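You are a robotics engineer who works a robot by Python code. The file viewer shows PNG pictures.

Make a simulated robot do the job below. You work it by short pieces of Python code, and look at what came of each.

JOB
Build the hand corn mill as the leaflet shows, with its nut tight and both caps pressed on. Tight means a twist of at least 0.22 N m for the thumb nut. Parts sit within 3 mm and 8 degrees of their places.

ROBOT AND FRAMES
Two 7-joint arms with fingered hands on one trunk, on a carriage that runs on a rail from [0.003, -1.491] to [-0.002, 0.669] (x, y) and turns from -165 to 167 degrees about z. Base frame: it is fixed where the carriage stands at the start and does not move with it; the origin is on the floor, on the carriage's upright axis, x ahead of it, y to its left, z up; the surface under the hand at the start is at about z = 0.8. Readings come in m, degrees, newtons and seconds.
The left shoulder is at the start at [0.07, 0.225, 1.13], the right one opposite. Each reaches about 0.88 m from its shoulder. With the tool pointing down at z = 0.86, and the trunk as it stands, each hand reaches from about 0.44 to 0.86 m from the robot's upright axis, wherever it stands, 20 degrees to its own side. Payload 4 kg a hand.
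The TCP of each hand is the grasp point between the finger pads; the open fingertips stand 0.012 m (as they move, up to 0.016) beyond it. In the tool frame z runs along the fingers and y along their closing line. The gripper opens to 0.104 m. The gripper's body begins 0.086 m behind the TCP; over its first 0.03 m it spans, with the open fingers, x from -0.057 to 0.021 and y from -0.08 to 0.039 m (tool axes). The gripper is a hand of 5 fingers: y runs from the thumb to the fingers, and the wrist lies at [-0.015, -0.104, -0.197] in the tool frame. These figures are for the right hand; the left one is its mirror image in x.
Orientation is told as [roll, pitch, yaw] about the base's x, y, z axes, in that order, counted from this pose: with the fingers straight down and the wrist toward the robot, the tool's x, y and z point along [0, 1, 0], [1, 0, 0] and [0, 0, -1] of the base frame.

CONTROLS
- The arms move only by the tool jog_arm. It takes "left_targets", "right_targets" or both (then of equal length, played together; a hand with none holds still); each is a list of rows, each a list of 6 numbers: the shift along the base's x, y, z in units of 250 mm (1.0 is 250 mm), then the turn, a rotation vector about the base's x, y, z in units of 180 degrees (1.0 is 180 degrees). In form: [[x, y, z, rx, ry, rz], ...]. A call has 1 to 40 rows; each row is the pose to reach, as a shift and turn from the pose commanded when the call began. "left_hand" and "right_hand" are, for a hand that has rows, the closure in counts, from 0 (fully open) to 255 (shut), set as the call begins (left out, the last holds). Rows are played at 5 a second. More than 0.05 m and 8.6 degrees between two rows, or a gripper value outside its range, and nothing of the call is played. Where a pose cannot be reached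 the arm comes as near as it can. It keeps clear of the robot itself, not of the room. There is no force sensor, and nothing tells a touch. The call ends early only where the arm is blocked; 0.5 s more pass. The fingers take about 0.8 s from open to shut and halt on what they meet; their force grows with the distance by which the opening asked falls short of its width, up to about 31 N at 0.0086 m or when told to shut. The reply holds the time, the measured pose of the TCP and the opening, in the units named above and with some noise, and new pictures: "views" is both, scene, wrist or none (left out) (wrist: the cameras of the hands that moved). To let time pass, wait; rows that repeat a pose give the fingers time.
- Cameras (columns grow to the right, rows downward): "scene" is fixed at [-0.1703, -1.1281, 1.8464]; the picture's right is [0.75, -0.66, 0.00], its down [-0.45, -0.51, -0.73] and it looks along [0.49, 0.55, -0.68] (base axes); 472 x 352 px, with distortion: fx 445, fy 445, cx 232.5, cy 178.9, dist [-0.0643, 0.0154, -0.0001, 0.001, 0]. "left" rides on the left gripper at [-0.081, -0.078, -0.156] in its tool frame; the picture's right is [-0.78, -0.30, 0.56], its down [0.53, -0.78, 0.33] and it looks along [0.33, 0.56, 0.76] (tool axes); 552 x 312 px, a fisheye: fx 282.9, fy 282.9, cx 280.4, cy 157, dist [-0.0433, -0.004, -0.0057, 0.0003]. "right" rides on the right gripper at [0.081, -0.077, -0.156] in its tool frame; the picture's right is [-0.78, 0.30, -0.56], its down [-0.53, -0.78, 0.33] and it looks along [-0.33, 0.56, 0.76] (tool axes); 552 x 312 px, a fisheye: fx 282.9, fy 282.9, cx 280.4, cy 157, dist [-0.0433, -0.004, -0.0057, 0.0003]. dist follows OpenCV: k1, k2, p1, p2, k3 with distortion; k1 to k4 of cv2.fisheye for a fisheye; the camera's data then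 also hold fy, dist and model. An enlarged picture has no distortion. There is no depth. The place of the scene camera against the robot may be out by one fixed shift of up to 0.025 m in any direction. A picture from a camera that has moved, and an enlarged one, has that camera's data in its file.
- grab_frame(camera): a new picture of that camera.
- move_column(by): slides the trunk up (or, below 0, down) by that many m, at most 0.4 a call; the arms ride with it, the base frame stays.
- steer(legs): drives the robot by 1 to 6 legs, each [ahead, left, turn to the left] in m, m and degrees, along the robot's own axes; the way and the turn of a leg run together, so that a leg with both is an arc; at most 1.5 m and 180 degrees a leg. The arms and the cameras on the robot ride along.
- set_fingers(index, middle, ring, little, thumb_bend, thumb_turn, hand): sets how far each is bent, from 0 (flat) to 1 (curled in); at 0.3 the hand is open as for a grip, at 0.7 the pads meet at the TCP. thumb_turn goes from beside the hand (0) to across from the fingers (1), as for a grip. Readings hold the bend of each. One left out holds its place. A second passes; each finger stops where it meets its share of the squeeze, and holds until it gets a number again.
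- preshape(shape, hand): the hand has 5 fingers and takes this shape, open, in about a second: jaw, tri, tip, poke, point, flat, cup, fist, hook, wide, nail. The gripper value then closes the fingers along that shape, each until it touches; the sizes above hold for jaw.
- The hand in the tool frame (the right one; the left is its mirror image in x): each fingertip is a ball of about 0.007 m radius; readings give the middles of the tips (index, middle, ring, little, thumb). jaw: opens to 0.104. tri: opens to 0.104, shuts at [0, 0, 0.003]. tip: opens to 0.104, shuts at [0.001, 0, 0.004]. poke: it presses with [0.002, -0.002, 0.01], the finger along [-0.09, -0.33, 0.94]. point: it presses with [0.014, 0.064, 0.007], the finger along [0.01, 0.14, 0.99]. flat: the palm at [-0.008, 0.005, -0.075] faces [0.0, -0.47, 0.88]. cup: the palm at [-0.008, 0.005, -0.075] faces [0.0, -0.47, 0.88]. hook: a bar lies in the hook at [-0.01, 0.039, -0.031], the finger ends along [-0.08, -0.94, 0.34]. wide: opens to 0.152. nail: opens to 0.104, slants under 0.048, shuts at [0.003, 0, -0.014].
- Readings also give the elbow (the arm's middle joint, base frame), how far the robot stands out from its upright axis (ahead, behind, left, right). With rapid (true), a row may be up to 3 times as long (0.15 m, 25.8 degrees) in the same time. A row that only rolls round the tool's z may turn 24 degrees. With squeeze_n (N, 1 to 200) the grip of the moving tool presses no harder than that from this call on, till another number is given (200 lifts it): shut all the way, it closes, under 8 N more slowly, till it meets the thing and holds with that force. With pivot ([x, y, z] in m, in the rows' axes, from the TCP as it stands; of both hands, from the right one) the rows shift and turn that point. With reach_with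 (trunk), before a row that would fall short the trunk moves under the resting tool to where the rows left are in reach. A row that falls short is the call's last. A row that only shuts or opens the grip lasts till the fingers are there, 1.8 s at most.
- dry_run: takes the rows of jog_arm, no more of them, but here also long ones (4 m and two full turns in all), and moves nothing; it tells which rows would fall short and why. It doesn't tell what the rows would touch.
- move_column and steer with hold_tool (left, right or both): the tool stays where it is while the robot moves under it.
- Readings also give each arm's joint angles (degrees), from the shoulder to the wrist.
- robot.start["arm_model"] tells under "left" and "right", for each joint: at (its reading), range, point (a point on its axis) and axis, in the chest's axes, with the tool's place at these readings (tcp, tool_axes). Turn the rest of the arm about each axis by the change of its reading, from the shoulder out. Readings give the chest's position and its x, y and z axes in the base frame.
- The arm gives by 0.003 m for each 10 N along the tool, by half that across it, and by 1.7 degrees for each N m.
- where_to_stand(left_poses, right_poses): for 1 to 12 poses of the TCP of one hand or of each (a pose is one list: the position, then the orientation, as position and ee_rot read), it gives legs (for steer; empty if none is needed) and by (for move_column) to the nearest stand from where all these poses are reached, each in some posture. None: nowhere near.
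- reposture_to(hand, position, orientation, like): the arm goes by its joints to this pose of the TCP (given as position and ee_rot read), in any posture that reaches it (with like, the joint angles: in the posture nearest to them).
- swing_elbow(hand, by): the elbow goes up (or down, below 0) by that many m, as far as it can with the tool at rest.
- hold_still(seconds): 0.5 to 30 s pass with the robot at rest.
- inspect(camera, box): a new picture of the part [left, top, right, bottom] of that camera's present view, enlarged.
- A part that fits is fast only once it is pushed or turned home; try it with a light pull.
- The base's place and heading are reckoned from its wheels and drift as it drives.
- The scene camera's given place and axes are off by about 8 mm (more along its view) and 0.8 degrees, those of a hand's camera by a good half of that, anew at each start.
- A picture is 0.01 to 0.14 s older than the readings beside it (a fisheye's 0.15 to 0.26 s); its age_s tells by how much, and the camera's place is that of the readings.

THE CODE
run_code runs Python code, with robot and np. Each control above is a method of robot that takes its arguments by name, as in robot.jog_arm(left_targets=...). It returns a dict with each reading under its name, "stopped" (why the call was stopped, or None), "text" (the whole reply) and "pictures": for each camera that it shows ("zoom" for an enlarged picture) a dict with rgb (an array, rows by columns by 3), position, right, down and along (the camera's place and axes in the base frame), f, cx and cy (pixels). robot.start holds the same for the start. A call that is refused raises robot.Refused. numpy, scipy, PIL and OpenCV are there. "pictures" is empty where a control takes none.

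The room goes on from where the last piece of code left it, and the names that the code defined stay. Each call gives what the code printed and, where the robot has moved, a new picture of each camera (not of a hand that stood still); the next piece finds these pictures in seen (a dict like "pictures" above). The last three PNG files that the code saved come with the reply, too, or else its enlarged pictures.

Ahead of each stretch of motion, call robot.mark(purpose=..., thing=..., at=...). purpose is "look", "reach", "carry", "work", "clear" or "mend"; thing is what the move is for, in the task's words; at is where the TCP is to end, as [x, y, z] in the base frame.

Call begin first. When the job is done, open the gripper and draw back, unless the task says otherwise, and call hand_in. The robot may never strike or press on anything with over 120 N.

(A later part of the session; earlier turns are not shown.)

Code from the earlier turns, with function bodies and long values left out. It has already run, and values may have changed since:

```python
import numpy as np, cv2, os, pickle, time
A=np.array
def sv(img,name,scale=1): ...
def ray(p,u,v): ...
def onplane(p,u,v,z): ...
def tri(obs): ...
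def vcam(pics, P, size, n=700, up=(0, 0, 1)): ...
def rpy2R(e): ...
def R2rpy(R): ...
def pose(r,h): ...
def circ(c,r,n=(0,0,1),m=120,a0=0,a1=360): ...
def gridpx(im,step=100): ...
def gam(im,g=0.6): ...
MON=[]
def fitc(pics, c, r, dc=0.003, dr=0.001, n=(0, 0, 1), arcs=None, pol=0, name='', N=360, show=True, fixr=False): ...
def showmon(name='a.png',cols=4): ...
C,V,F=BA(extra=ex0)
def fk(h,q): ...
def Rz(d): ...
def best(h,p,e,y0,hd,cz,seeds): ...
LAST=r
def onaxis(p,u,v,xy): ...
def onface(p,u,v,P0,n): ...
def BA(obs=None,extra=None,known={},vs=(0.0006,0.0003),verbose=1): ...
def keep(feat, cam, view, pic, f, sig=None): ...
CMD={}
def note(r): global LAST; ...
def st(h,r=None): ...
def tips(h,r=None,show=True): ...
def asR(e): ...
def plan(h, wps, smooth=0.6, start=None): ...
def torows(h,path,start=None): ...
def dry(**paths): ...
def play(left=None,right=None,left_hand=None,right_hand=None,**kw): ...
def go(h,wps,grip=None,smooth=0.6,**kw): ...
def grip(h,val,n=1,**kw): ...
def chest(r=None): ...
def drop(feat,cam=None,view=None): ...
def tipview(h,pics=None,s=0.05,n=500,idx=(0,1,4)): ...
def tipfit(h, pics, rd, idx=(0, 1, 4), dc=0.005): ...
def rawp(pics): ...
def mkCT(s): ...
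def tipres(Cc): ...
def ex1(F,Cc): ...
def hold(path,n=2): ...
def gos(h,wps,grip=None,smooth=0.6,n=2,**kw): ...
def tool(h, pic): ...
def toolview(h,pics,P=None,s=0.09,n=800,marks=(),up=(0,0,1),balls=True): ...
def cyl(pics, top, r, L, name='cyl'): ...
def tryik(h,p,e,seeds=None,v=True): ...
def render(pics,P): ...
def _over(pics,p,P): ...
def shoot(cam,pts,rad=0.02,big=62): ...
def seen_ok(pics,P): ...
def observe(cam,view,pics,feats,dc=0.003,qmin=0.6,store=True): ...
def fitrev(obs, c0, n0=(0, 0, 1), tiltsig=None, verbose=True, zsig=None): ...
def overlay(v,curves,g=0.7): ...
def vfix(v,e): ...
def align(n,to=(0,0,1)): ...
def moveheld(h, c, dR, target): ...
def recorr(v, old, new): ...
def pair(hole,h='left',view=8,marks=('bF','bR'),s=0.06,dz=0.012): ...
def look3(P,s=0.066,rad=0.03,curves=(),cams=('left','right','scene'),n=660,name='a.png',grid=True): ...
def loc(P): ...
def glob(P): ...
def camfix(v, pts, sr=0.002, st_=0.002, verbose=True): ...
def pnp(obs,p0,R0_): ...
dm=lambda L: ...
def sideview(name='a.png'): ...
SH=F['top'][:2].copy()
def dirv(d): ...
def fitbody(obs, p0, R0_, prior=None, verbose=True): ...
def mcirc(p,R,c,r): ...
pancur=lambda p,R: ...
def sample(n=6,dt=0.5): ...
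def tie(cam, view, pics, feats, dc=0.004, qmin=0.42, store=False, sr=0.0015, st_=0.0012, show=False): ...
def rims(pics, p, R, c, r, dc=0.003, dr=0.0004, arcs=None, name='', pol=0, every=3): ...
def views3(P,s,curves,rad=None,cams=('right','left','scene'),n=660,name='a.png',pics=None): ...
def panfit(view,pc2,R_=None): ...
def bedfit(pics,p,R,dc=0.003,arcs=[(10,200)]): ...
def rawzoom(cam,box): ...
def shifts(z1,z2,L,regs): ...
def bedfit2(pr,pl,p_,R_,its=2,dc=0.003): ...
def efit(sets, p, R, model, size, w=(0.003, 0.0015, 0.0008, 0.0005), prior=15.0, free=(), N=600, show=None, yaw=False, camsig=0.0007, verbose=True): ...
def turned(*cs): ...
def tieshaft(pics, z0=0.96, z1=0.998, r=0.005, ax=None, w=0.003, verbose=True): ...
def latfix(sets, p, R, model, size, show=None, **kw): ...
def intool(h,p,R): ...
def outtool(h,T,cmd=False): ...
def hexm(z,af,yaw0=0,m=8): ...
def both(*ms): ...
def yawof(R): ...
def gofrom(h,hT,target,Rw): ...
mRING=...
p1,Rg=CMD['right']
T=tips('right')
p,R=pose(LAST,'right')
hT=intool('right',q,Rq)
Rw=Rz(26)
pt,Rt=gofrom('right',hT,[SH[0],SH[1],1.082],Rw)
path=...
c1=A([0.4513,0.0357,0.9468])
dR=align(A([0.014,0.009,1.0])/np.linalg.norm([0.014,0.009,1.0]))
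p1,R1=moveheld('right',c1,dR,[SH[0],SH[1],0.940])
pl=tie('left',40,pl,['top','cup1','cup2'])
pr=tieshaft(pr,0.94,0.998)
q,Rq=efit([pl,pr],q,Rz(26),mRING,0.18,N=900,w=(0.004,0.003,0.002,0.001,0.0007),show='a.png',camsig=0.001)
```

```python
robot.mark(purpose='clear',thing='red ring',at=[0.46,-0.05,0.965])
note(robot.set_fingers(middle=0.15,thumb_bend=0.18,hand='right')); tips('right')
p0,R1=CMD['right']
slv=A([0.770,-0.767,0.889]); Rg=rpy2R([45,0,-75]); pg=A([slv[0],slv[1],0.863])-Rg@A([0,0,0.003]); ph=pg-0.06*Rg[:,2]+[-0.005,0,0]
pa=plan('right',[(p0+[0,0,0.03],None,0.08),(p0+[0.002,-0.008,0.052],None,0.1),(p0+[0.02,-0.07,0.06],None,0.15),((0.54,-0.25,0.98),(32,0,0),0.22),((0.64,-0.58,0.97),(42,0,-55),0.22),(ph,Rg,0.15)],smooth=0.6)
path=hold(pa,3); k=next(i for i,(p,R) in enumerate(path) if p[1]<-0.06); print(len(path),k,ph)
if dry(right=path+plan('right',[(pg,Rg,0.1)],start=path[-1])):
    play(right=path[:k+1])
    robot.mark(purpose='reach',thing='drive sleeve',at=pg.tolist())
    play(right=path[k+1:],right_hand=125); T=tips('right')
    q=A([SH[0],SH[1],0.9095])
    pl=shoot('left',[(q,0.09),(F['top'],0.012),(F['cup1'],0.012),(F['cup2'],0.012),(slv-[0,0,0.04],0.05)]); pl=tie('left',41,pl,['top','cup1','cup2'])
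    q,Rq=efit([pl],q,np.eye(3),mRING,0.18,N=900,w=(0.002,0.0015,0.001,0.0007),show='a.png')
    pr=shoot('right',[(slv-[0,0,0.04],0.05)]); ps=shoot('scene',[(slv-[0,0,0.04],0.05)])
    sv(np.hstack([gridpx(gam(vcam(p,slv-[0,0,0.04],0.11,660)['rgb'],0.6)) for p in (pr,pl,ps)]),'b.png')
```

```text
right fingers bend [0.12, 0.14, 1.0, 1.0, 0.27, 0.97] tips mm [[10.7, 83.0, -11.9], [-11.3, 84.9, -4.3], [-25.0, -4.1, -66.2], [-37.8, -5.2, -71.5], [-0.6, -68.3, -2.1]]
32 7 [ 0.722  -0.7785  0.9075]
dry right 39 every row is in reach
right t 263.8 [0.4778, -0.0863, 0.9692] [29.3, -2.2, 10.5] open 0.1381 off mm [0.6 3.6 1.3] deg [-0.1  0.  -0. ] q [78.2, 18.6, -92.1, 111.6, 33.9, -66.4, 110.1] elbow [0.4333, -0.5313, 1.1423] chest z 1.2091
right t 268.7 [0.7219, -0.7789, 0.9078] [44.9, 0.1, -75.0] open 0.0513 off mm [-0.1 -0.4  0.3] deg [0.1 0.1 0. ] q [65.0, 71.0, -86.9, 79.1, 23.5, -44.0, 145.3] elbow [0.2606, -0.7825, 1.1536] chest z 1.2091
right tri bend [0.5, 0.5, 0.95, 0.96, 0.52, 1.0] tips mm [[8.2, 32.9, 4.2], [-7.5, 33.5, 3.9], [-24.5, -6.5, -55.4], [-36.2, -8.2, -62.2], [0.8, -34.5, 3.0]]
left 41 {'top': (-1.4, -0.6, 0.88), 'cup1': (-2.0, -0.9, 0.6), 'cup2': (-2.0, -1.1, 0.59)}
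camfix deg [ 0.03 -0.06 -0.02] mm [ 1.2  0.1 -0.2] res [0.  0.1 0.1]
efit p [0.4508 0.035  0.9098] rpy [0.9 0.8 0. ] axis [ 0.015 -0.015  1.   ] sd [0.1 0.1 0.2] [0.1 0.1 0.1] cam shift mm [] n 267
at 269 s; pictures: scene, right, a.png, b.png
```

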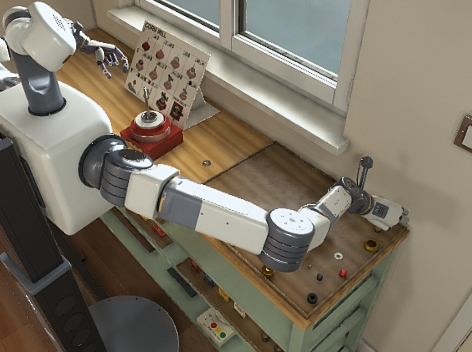

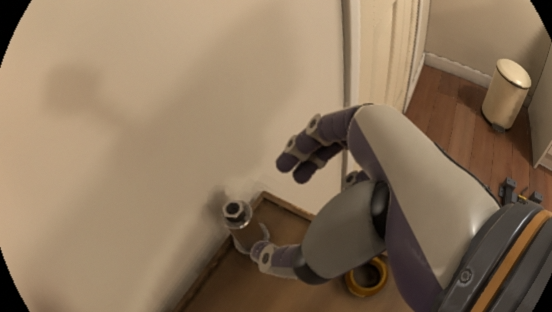

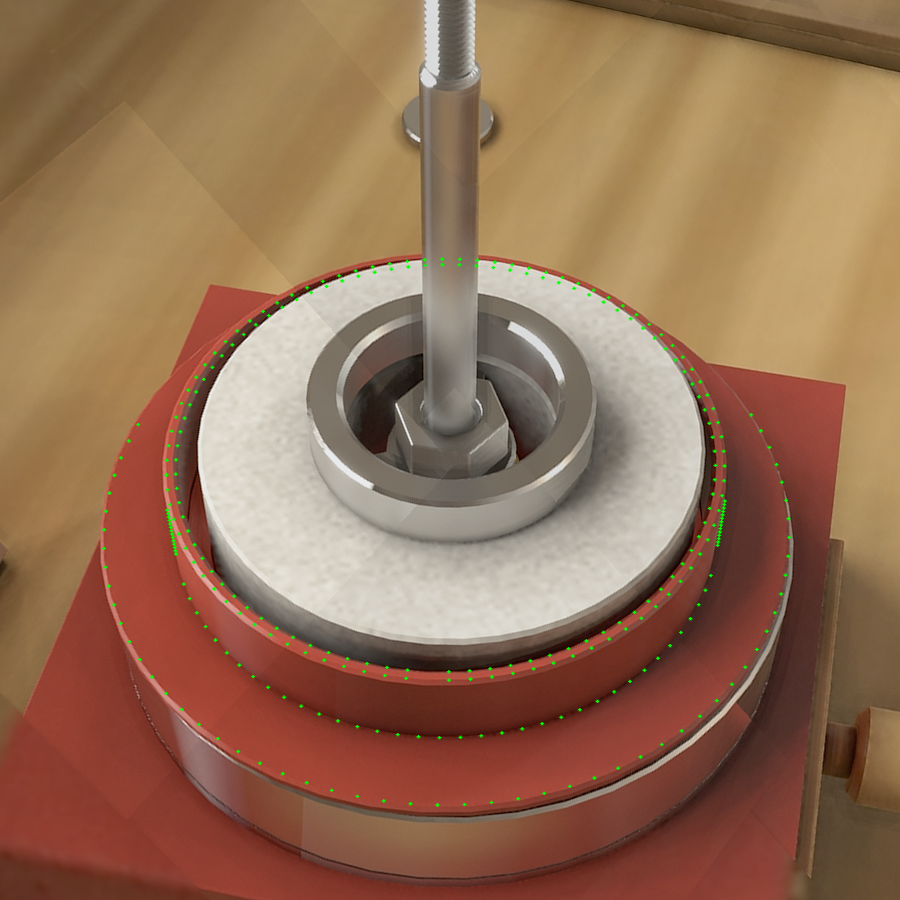

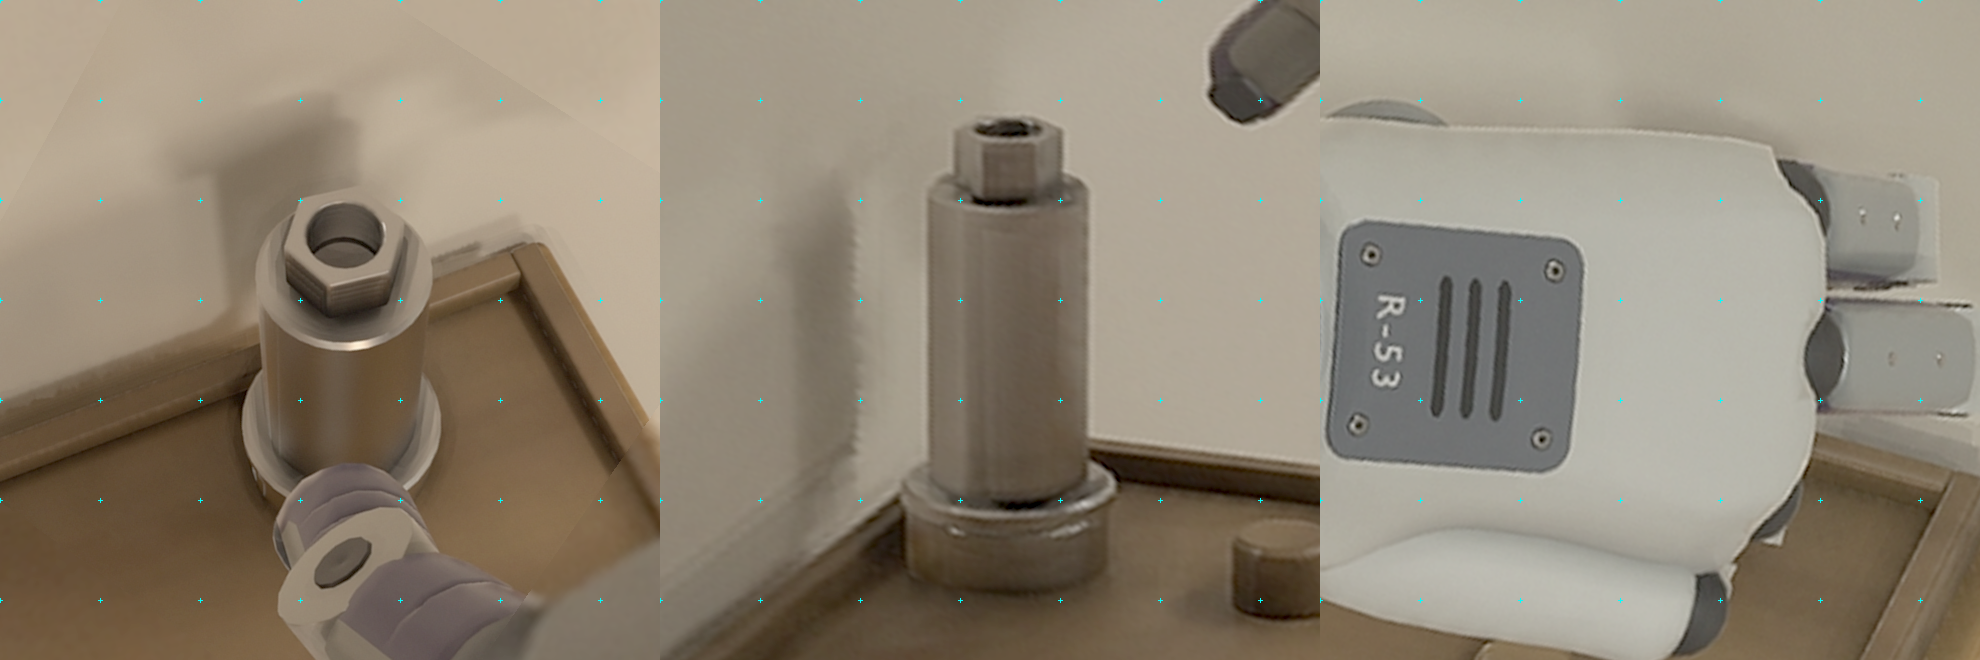

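```python
mR2=turned((0,0.0555,(-100,100)),(0,0.0537,(-100,100)),(-0.018,0.0705,(-110,110)),(-0.018,0.0562,(-70,70)),('side',-0.016,-0.002,0.0562,0.0562))
efit([pl],q,np.eye(3),mR2,0.18,N=900,w=(0.002,0.0015,0.001,0.0007))
vR=vcam(pr,slv-[0,0,0.04],0.11,660); vL=vcam(pl,slv-[0,0,0.04],0.11,660)
P,e=tri([(vR,345.5,234),(vL,347,129)]); print('top',P,e)
for nm,vv in (('shoulder',191),('flange top',483),('floor',563)):
    d=ray(vL,347,vv); o=vL['position']; t=((P-o)[:2]@d[:2])/(d[:2]@d[:2]); print(nm,(o+d*t)[2]-P[2])
f=fitc(pr,P,0.006,0.002,0.001,name='bore'); print(f['c'],f['r']); f=fitc(pr,P-[0,0,0.0115],0.013,0.002,0.001,name='sh'); print(f['c'],f['r']);f=fitc(pr,P-[0,0,0.063],0.018,0.002,0.001,name='fl'); print(f['c'],f['r'])
showmon('b.png')
mSL=both(turned((0,0.0058,'all'),(-0.0115,0.0127,(-110,110)),('side',-0.055,-0.016,0.0133,0.0133)),hexm(0,0.016))
ps_,Rs_=efit([pr,pl],P,np.eye(3),mSL,0.09,N=900,w=(0.0015,0.001,0.0006,0.0004),show='a.png',yaw=True,prior=3.,camsig=0.001)
```

```text
efit p [0.4509 0.0354 0.9111] rpy [-0.1  0.7 -0. ] axis [0.011 0.001 1.   ] sd [0.1 0.1 0.3] [0.2 0.1 0.1] cam shift mm [] n 215
top [ 0.7666 -0.7677  0.8835] [np.float64(0.64), np.float64(0.64)]
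shoulder -0.010329577247814692
flange top -0.06126566432550051
floor -0.07545532079327799
[ 0.7658 -0.7675  0.8835] 0.005683227938873668
[ 0.7664 -0.7678  0.872 ] 0.013539646750392409
[ 0.7667 -0.7678  0.8205] 0.01811394106355994
efit p [ 0.7652 -0.7674  0.8843] rpy [1.1 0.8 7.3] axis [ 0.017 -0.017  1.   ] sd [0.3 0.1 0.5] [0.2 0.2 1.5] cam shift mm [[-1.8, 0.1]] n 295
at 269 s; pictures: b.png, a.png
```

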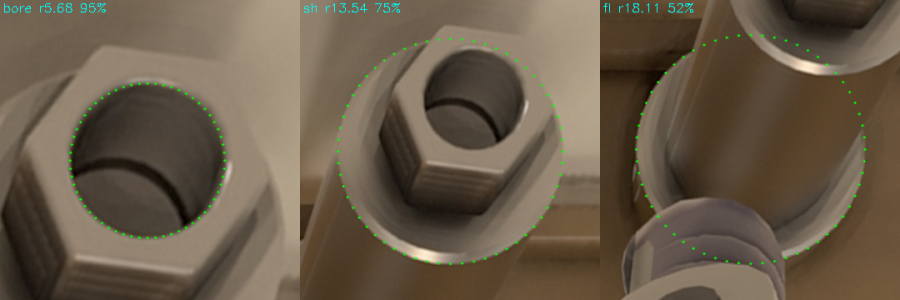

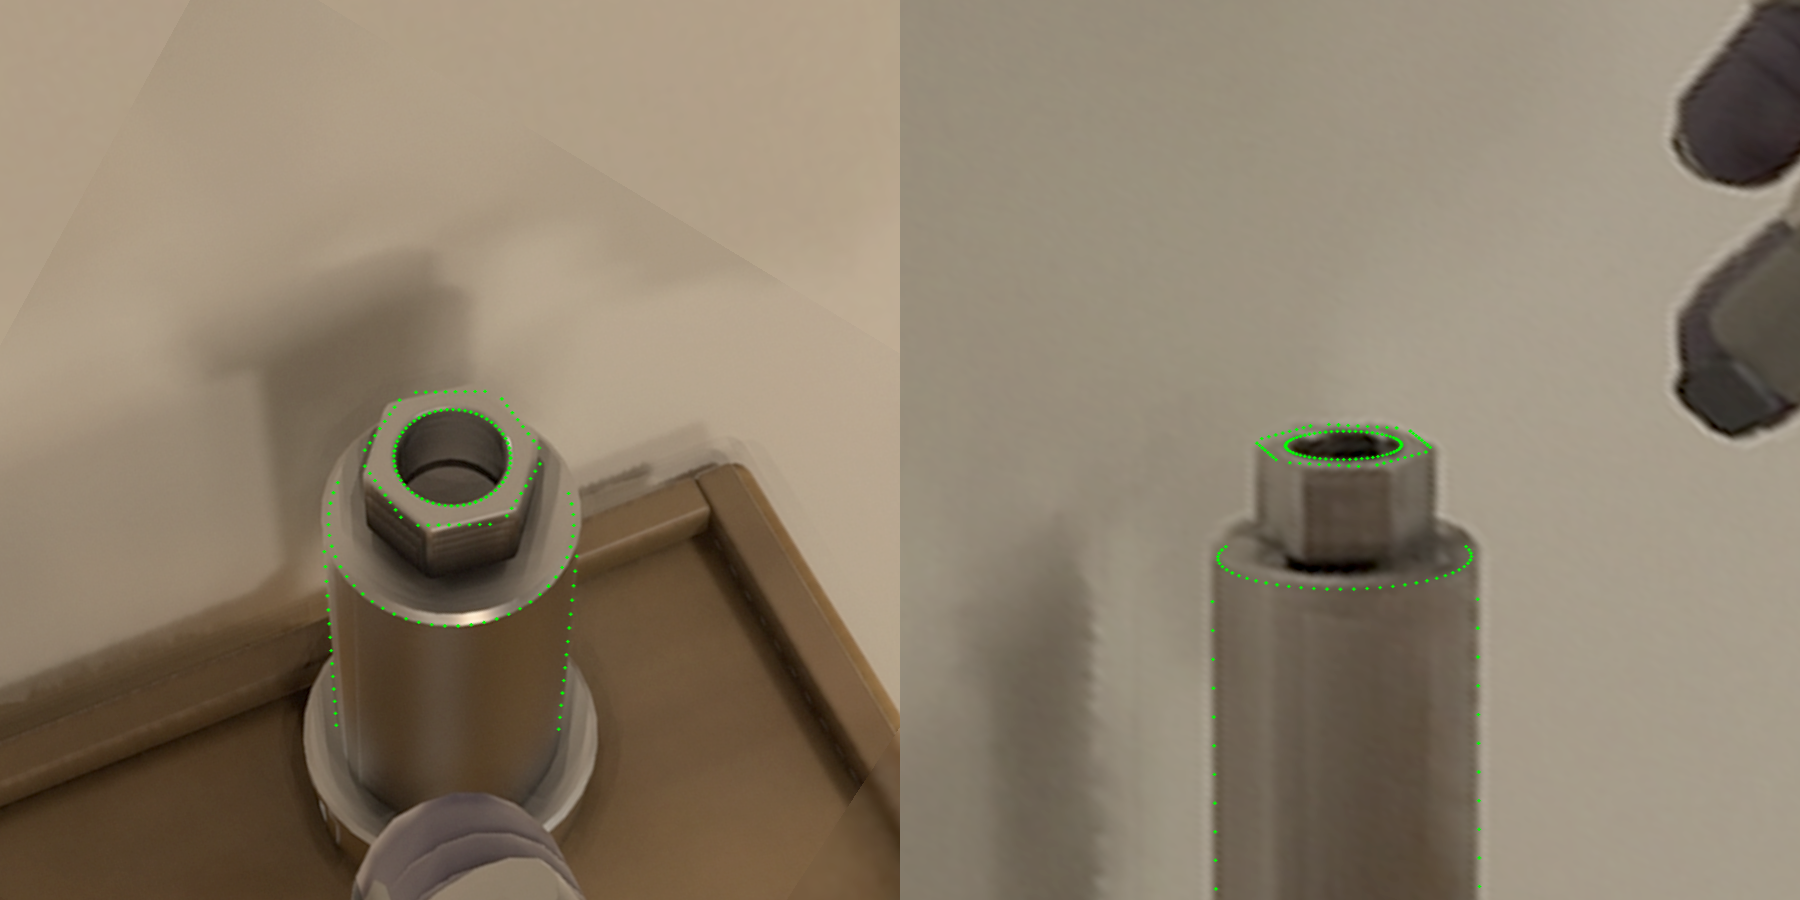

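```python
vR=vcam(pr,P,0.09,900)
cs=[onplane(vR,u,v,0.8838) for u,v in ((388,403),(483,385),(543,441),(520,510),(426,528),(364,472))]; cs=A(cs); m=cs.mean(0)
print(m,np.degrees(np.arctan2((cs-m)[:,1],(cs-m)[:,0])).round(1),(np.linalg.norm(cs-m,axis=1)*1000).round(1))
mSL=both(turned((0,0.0057,'all'),(-0.011,0.0128,(-110,110)),('side',-0.055,-0.016,0.0135,0.0135)),hexm(0,0.0158))
ps_,Rs_=efit([pr,pl],A([0.7660,-0.7676,0.8838]),Rz(18),mSL,0.06,N=900,w=(0.001,0.0006,0.0004),show='a.png',yaw=True,prior=8.,camsig=0.001)
pl2=shoot('left',[(A([SH[0]+0.066*np.cos(a),SH[1]+0.066*np.sin(a),0.888]),0.018) for a in np.radians([30,105,180])]+[(F['top'],0.012),(F['cup1'],0.012),(F['cup2'],0.012)]); pl2=tie('left',41,pl2,['top','cup1','cup2'])
ims=[]
for a in np.radians([30,105,180]):
    c_=A([SH[0]+0.068*np.cos(a),SH[1]+0.068*np.sin(a),0.888]); v=vcam(pl2,c_,0.04,600)
    ims.append(overlay(v,[circ([*SH[:2],0.891],0.071,m=300),circ([*SH[:2],0.888],0.071,m=300),circ([*SH[:2],0.8627],0.071,m=300)]))
sv(np.hstack(ims),'b.png')
```

```text
[ 0.7655 -0.7678  0.8838] [  22.4  -43.  -102.8 -158.5  138.    78.2] [9.2 9.1 9.1 9.1 8.9 9.1]
efit p [ 0.765  -0.7672  0.8849] rpy [ 0.6  0.1 21.7] axis [ 0.005 -0.01   1.   ] sd [0.3 0.1 0.5] [0.1 0.2 1. ] cam shift mm [[-1.5, 0.7]] n 299
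left 41 {'top': (-1.4, -0.6, 0.84), 'cup1': (-2.0, -0.9, 0.6), 'cup2': (-2.0, -1.1, 0.59)}
camfix deg [ 0.03 -0.06 -0.02] mm [ 1.2  0.1 -0.2] res [0.  0.1 0.1]
at 269 s; pictures: a.png, b.png
```

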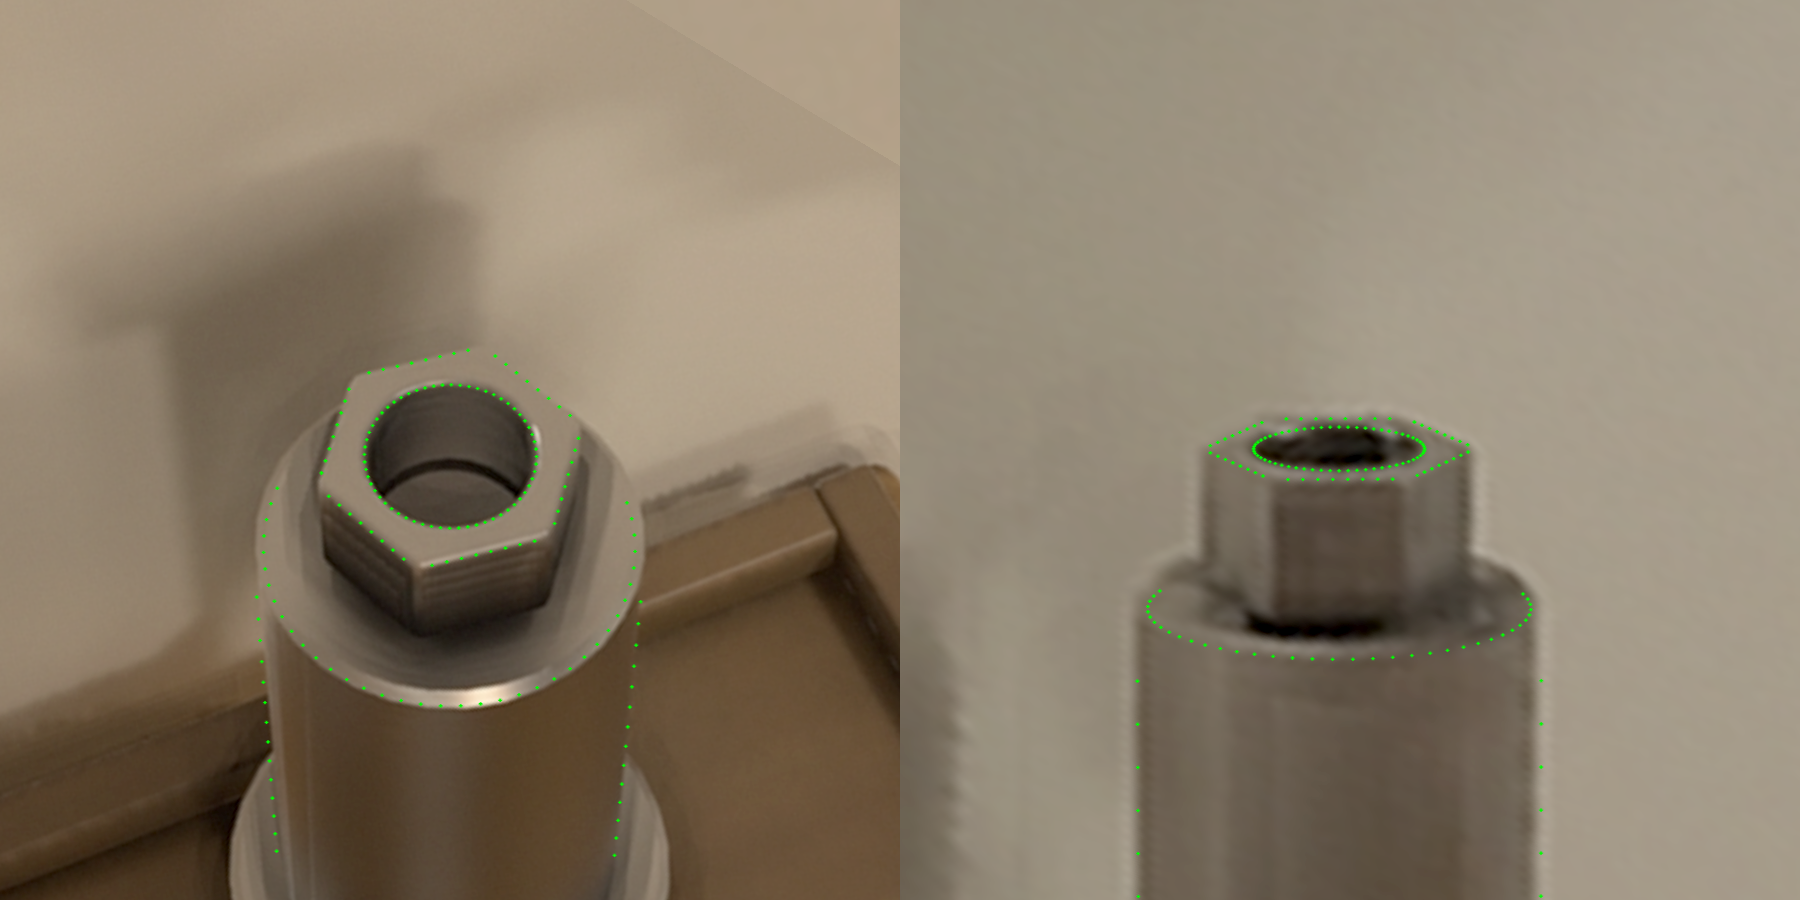

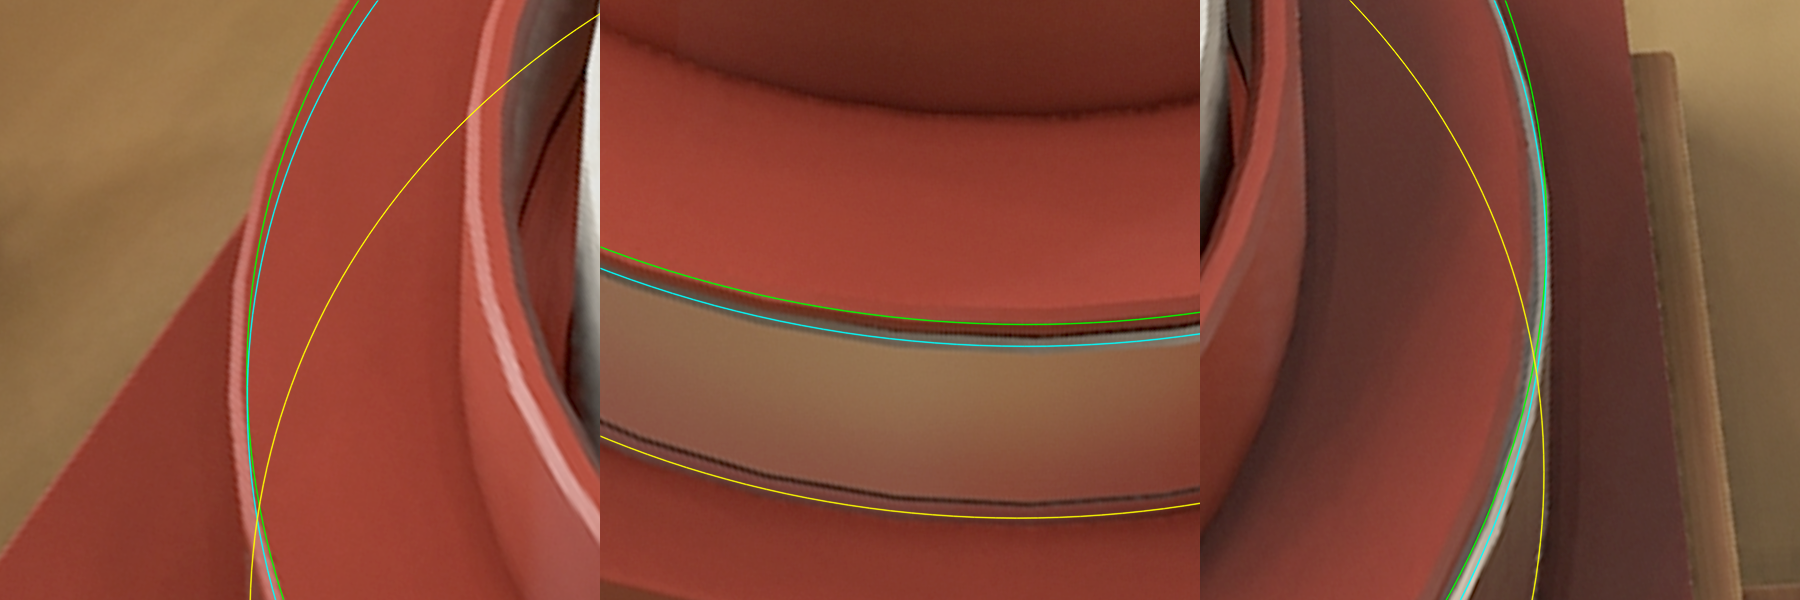

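```python
F['ringS']=A([0.4509,0.0354,0.9105])
slv=A([0.7654,-0.7675,0.8842]); Rg=rpy2R([45,0,-75]); pm,_=pose(LAST,'right'); dofs=CMD['right'][0]-pm
pg=A([slv[0],slv[1],0.8605])-Rg@A([0.0003,0,0.0038]); print(pg,dofs)
p1=pg+dofs
r=gos('right',[(p1-0.015*Rg[:,2],Rg,0.07),(p1,Rg,0.03)],n=3); T=tips('right')
pr=shoot('right',[(slv-[0,0,0.03],0.045)]); pl=shoot('left',[(slv-[0,0,0.03],0.05)])
ps_,Rs_=efit([pr,pl],slv,Rz(20),mSL,0.09,N=900,w=(0.002,0.001,0.0006,0.0004),show='a.png',yaw=True,prior=2.,camsig=0.001)
p,R=pose(LAST,'right'); print('tips about the sleeve, along the grip axes',((p+T[[0,1,4]]@R.T-ps_)@Rz(-75)*1000).round(1))
```

```text
[ 0.7626 -0.7683  0.863 ] [ 0.0001  0.0004 -0.0003]
right t 271.2 [0.7624, -0.7681, 0.8632] [44.9, 0.1, -75.0] open 0.0513 off mm [-0.3 -0.2  0.5] deg [0.1 0.1 0. ] q [62.2, 60.5, -86.1, 64.8, 21.7, -39.5, 146.0] elbow [0.3019, -0.7501, 1.125] chest z 1.2091
right tri bend [0.5, 0.5, 0.95, 0.96, 0.52, 1.0] tips mm [[8.2, 32.9, 4.2], [-7.5, 33.5, 3.9], [-24.5, -6.5, -55.4], [-36.2, -8.2, -62.2], [0.8, -34.5, 3.0]]
efit p [ 0.7647 -0.7667  0.8845] rpy [ 1.1  0.3 21.5] axis [ 0.013 -0.017  1.   ] sd [0.2 0.1 0.4] [0.2 0.2 0.9] cam shift mm [[0.7, 0.1]] n 321
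tips about the sleeve, along the grip axes [[ 33.7   6.2 -18.5]
 [ 34.2  -5.1 -29.4]
 [-33.8   0.2 -22.8]]
at 271 s; pictures: scene, right, a.png
```

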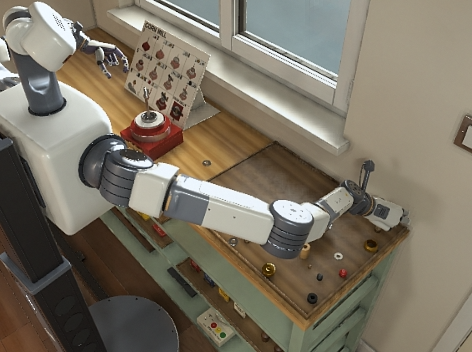

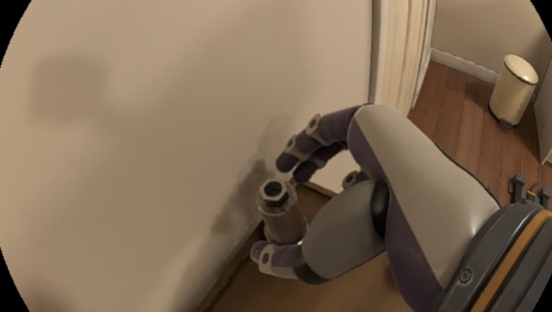

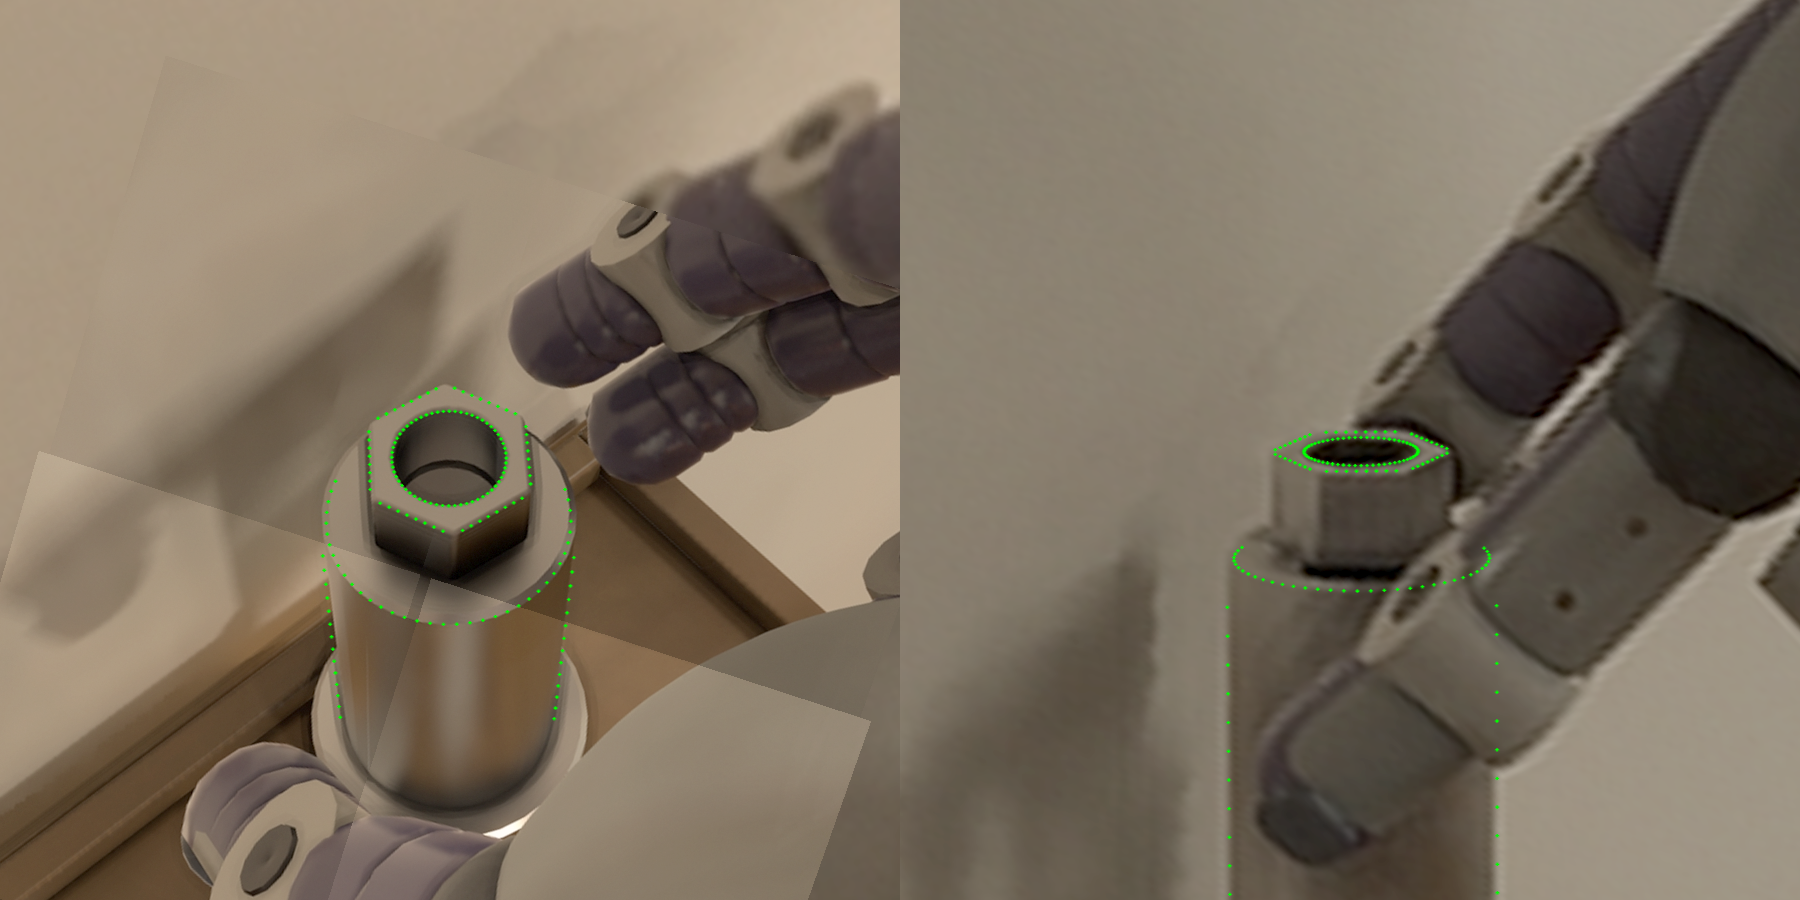

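```python
hT0=intool('right',ps_,Rs_)
grip('right',208,8,squeeze_n=200)
robot.mark(purpose='carry',thing='drive sleeve',at=[SH[0],SH[1],0.967])
p1,Rg=CMD['right']
r=gos('right',[(p1+[-0.002,0,0.015],Rg,0.04),(p1+[-0.03,0.01,0.05],Rg,0.08)],n=4); T=tips('right')
q,Rq=outtool('right',hT0)
pr=shoot('right',[(q-[0,0,0.03],0.045)]); pl=shoot('left',[(q-[0,0,0.035],0.05)])
mSL2=both(turned((0,0.0057,'all'),(-0.011,0.0128,(-110,110)),('side',-0.055,-0.016,0.0135,0.0135),(-0.062,0.018,(-110,110))),hexm(0,0.0158))
q,Rq=efit([pr,pl],q,Rq,mSL2,0.14,N=900,w=(0.003,0.002,0.001,0.0006),show='a.png',yaw=True,prior=10.,camsig=0.001)
hT=intool('right',q,Rq); print(hT0[0],hT[0])
```

```text
right t 273.9 [0.7626, -0.768, 0.8629] [44.9, 0.1, -74.9] open 0.0229 off mm [-0.1 -0.1  0.2] deg [0.1 0.1 0.1] q [62.2, 60.4, -86.1, 64.6, 21.7, -39.5, 146.0] elbow [0.3033, -0.7463, 1.1235] chest z 1.2091
right tri bend [0.62, 0.63, 1.0, 1.0, 0.62, 1.0] tips mm [[8.8, 18.0, 2.5], [-7.4, 16.7, 3.5], [-24.5, -3.9, -64.7], [-36.9, -5.9, -69.8], [-0.5, -16.5, 2.3]]
right t 276.5 [0.7315, -0.7587, 0.9117] [44.9, 0.1, -74.9] open 0.0216 off mm [-1.2 -0.8 -1. ] deg [0.1 0.1 0.1] q [66.8, 69.1, -87.3, 80.1, 23.8, -47.2, 145.2] elbow [0.2714, -0.7753, 1.1522] chest z 1.2078
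right tri bend [0.62, 0.63, 1.0, 1.0, 0.62, 1.0] tips mm [[8.1, 18.5, 3.9], [-10.0, 16.9, 3.1], [-24.5, -3.9, -64.7], [-36.9, -5.9, -69.8], [0.4, -17.3, 2.8]]
efit p [ 0.7342 -0.7559  0.9343] rpy [-0.2 -1.  20.8] axis [-0.018 -0.003  1.   ] sd [0.2 0.2 0.4] [0.2 0.1 1.3] cam shift mm [[0.3, 0.8]] n 369
[ 0.0168 -0.0008 -0.0133] [ 0.0184 -0.002  -0.0137]
at 277 s; pictures: scene, right, a.png
```

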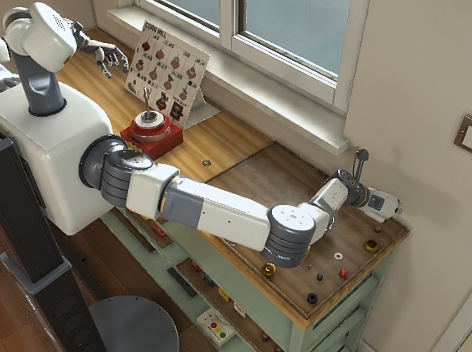

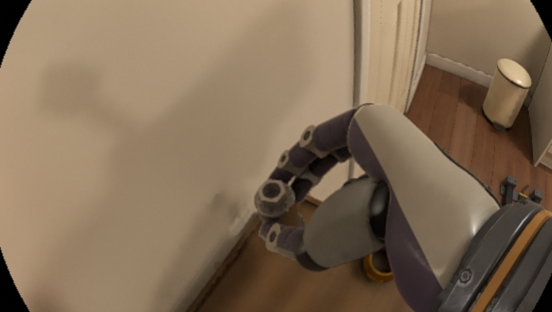

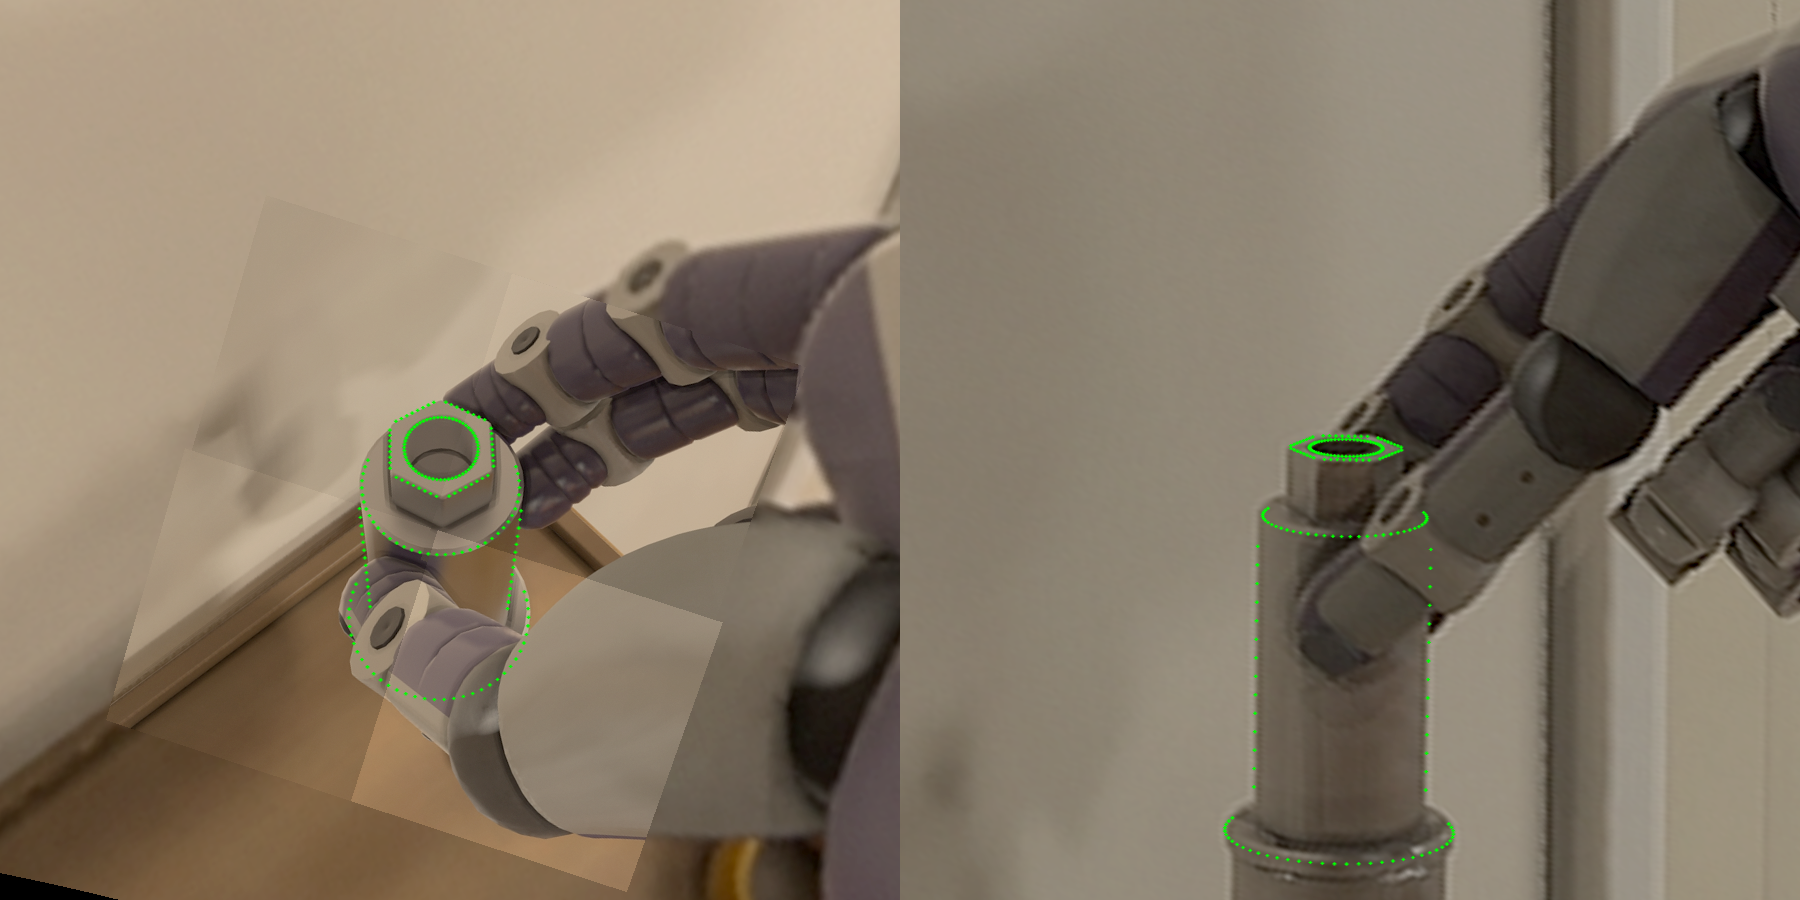

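```python
pt,Rt=gofrom('right',hT,[SH[0],SH[1],1.1245],Rz(128)); print(pt,R2rpy(Rt))
path=hold(plan('right',[((0.66,-0.68,0.98),(45,0,-55),0.18),((0.54,-0.35,1.08),(45,0,0),0.22),((0.46,-0.06,1.112),Rt,0.22),(pt+[0,0,0.006],Rt,0.12),(pt,Rt,0.04)],smooth=0.8),3)
if dry(right=path+plan('right',[(pt-[0,0,0.14],Rt,0.2)],start=path[-1])):
    play(right=path); tips('right')
    q,Rq=outtool('right',hT)
    pr=shoot('right',[(q-[0,0,0.03],0.045),(A([*SH[:2],0.96]),0.04)]); pl=shoot('left',[(q-[0,0,0.04],0.05),(A([*SH[:2],0.98]),0.025)])
    pl=tieshaft(pl,0.95,0.998); pr=tieshaft(pr,0.935,0.965); showmon('b.png')
    q,Rq=efit([pl,pr],q,Rq,mSL2,0.17,N=900,w=(0.003,0.002,0.001,0.0006),show='a.png',yaw=True,prior=10.,camsig=0.001)
    print('foot',((q+Rq@A([0,0,-0.0755])-A([*SH[:2],1.041]))*1000).round(1))
```

```text
[0.4535 0.0326 1.1019] [43.8598  0.1928 32.3461]
dry right 38 every row is in reach
right t 283.2 [0.4531, 0.0327, 1.1011] [43.9, 0.4, 32.4] open 0.0218 off mm [-0.4  0.1 -0.8] deg [-0.1  0.2  0.1] q [87.8, 7.6, -84.1, 92.9, 67.4, -44.4, 83.9] elbow [0.4414, -0.4674, 1.2034] chest z 1.2126
right tri bend [0.61, 0.63, 0.99, 1.0, 0.62, 1.0] tips mm [[9.0, 17.4, 3.4], [-8.9, 17.3, 3.9], [-24.5, -6.3, -62.0], [-35.9, -6.6, -66.3], [0.4, -17.3, 2.8]]
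shaft seen -1.5 mm along [0.94 0.35 0.  ]
shaft seen 0.35 mm along [-0.91  0.41  0.  ]
efit p [0.4522 0.0342 1.1213] rpy [  0.8  -2.  128. ] axis [ 0.033 -0.018  0.999] sd [0.1 0.2 0.1] [0.1 0.1 1.1] cam shift mm [[-1.6, -0.9]] n 379
foot [-0.2  0.9  4.9]
at 283 s; pictures: scene, right, b.png, a.png
```

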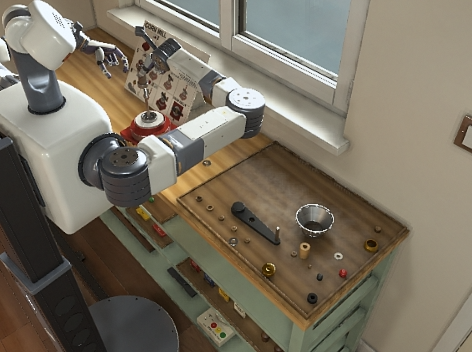

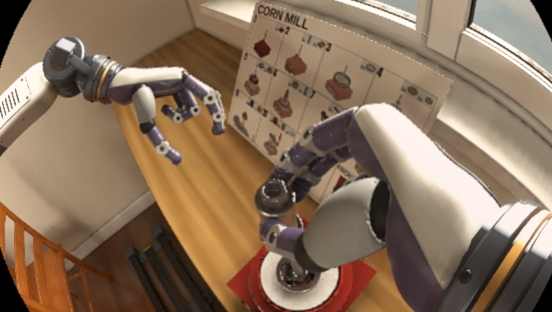

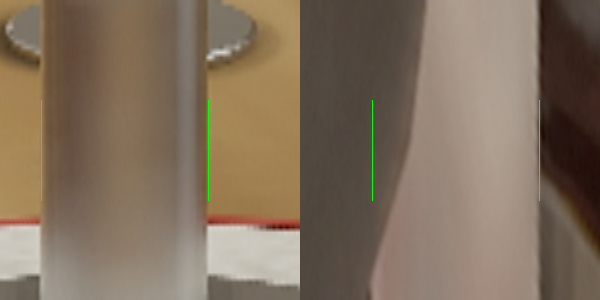

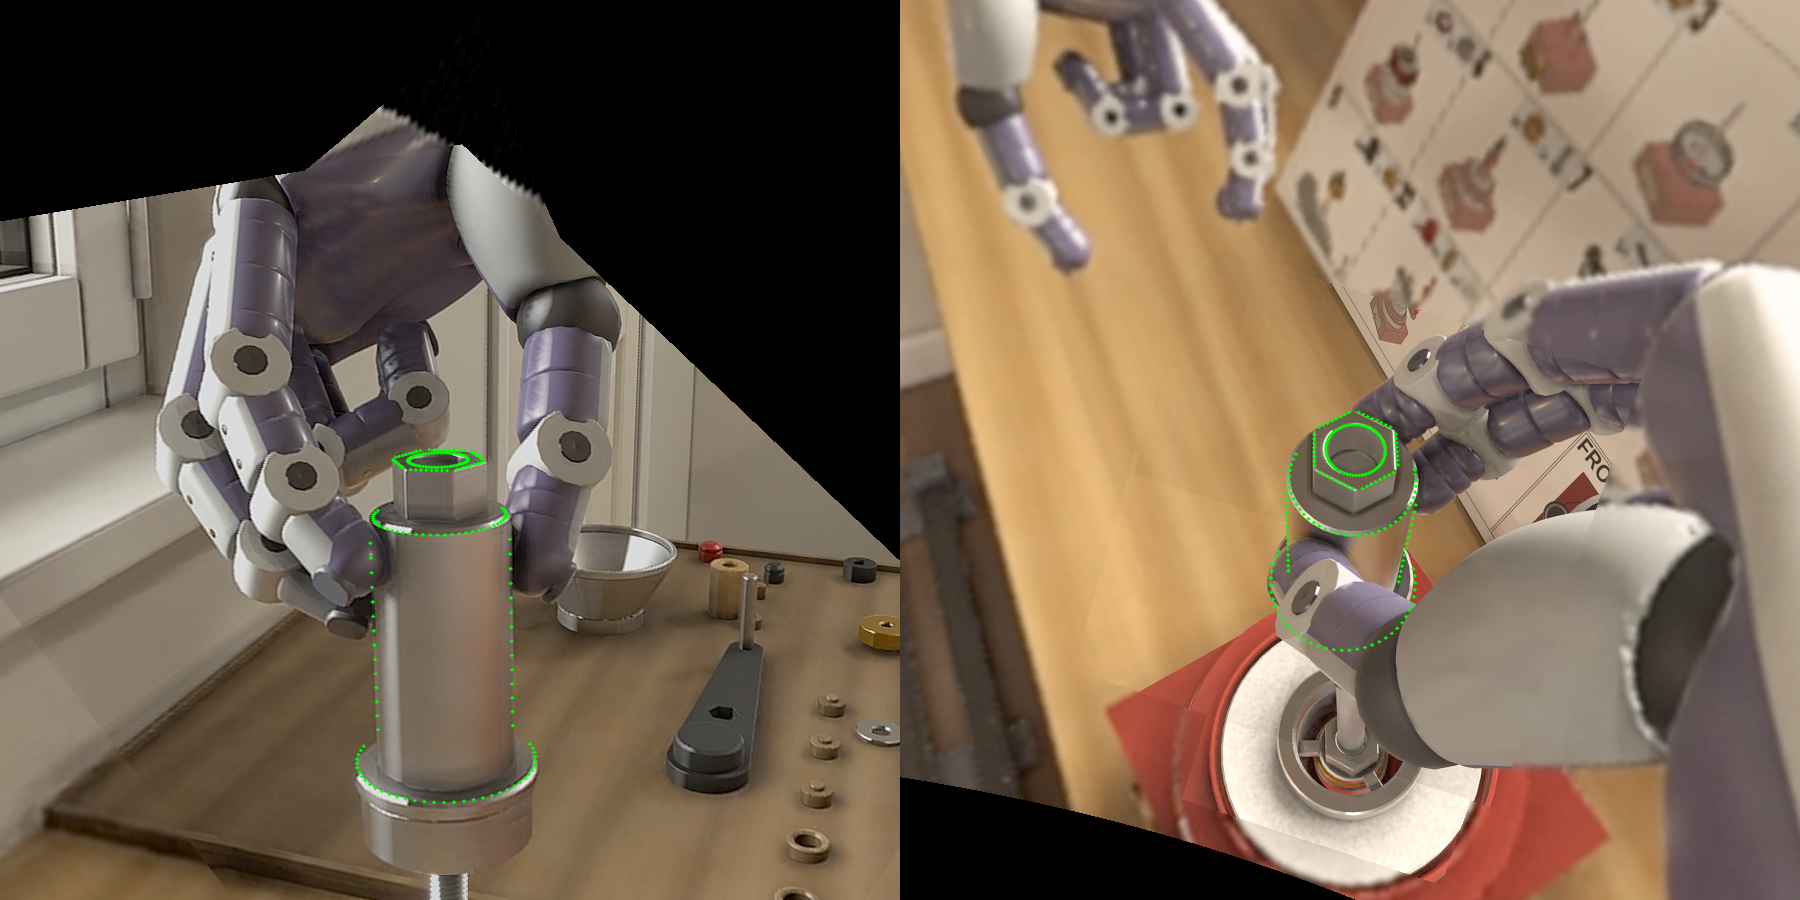

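```python
ft=q+Rq@A([0,0,-0.0755])
p1,R1=moveheld('right',ft,align(Rq[:,2]),[SH[0],SH[1],1.043])
r=gos('right',[(p1,R1,0.01,4.),(p1-[0,0,0.02],R1,0.025),(p1-[0,0,0.083],R1,0.035)],n=3); tips('right')
q=A([SH[0],SH[1],1.0355]); Rq=Rz(128)
pr=shoot('right',[(q-[0,0,0.03],0.045),(A([*SH[:2],0.92]),0.04)]); pl=shoot('left',[(q-[0,0,0.04],0.05),(A([*SH[:2],0.925]),0.03)])
pl=tieshaft(pl,0.925,0.945); MON.clear()
q,Rq=efit([pl,pr],q,Rq,mSL2,0.2,N=1000,w=(0.003,0.002,0.001,0.0006),show='a.png',yaw=True,prior=10.,camsig=0.002)
hT=intool('right',q,Rq); print(hT[0])
```

```text
CHECK: time: 288.2
left_position: [0.4468, 0.2159, 1.0238]
left_ee_rot: [-39.7, -0.2, 0.1]
left_opening: 0.0517
left_shape: tri
left_bend: [0.5, 0.5, 0.95, 0.96, 0.5, 1.0]
left_fingertips: [[-0.0095, 0.0332, 0.0033], [0.0083, 0.0334, 0.0041], [0.0254, -0.0076, -0.0568], [0.0357, -0.0082, -0.0625], [-0.0002, -0.0336, 0.0032]]
left_joint angles: [49.0, 86.0, -54.2, 87.3, 133.8, -54.0, -11.1]
left_elbow: [0.0319, 0.2989, 1.1947]
right_position: [0.4566, 0.0266, 1.0481]
right_ee_rot: [44.1, -2.7, 32.1]
right_opening: 0.0229
right_shape: tri
right_bend: [0.56, 0.62, 1.0, 1.0, 0.84, 0.96]
right_fingertips:
right t 288.2 [0.4566, 0.0266, 1.0481] [44.1, -2.7, 32.1] open 0.0229 off mm [ 4.8 -6.1 31.9] deg [ 2.8 -0.5 -0.2] q [82.2, 8.7, -87.4, 93.6, 57.4, -39.5, 86.4] elbow [0.4388, -0.4709, 1.169] chest z 1.2088
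right tri bend [0.56, 0.62, 1.0, 1.0, 0.84, 0.96] tips mm [[8.7, 24.0, 4.3], [-7.1, 18.6, 3.8], [-25.3, -5.1, -65.1], [-36.8, -4.8, -69.6], [11.8, -2.9, -3.2]]
shaft seen -0.7 mm along [0.93 0.36 0.  ]
efit p [0.4523 0.0334 1.0344] rpy [  0.1   1.4 132.6] axis [-0.016  0.019  1.   ] sd [0.2 0.5 0.4] [0.2 0.1 1.9] cam shift mm [[-1.8, 0.6]] n 131
[-0.0037 -0.0007  0.0154]
at 288 s; pictures: scene, right, left, a.png
```

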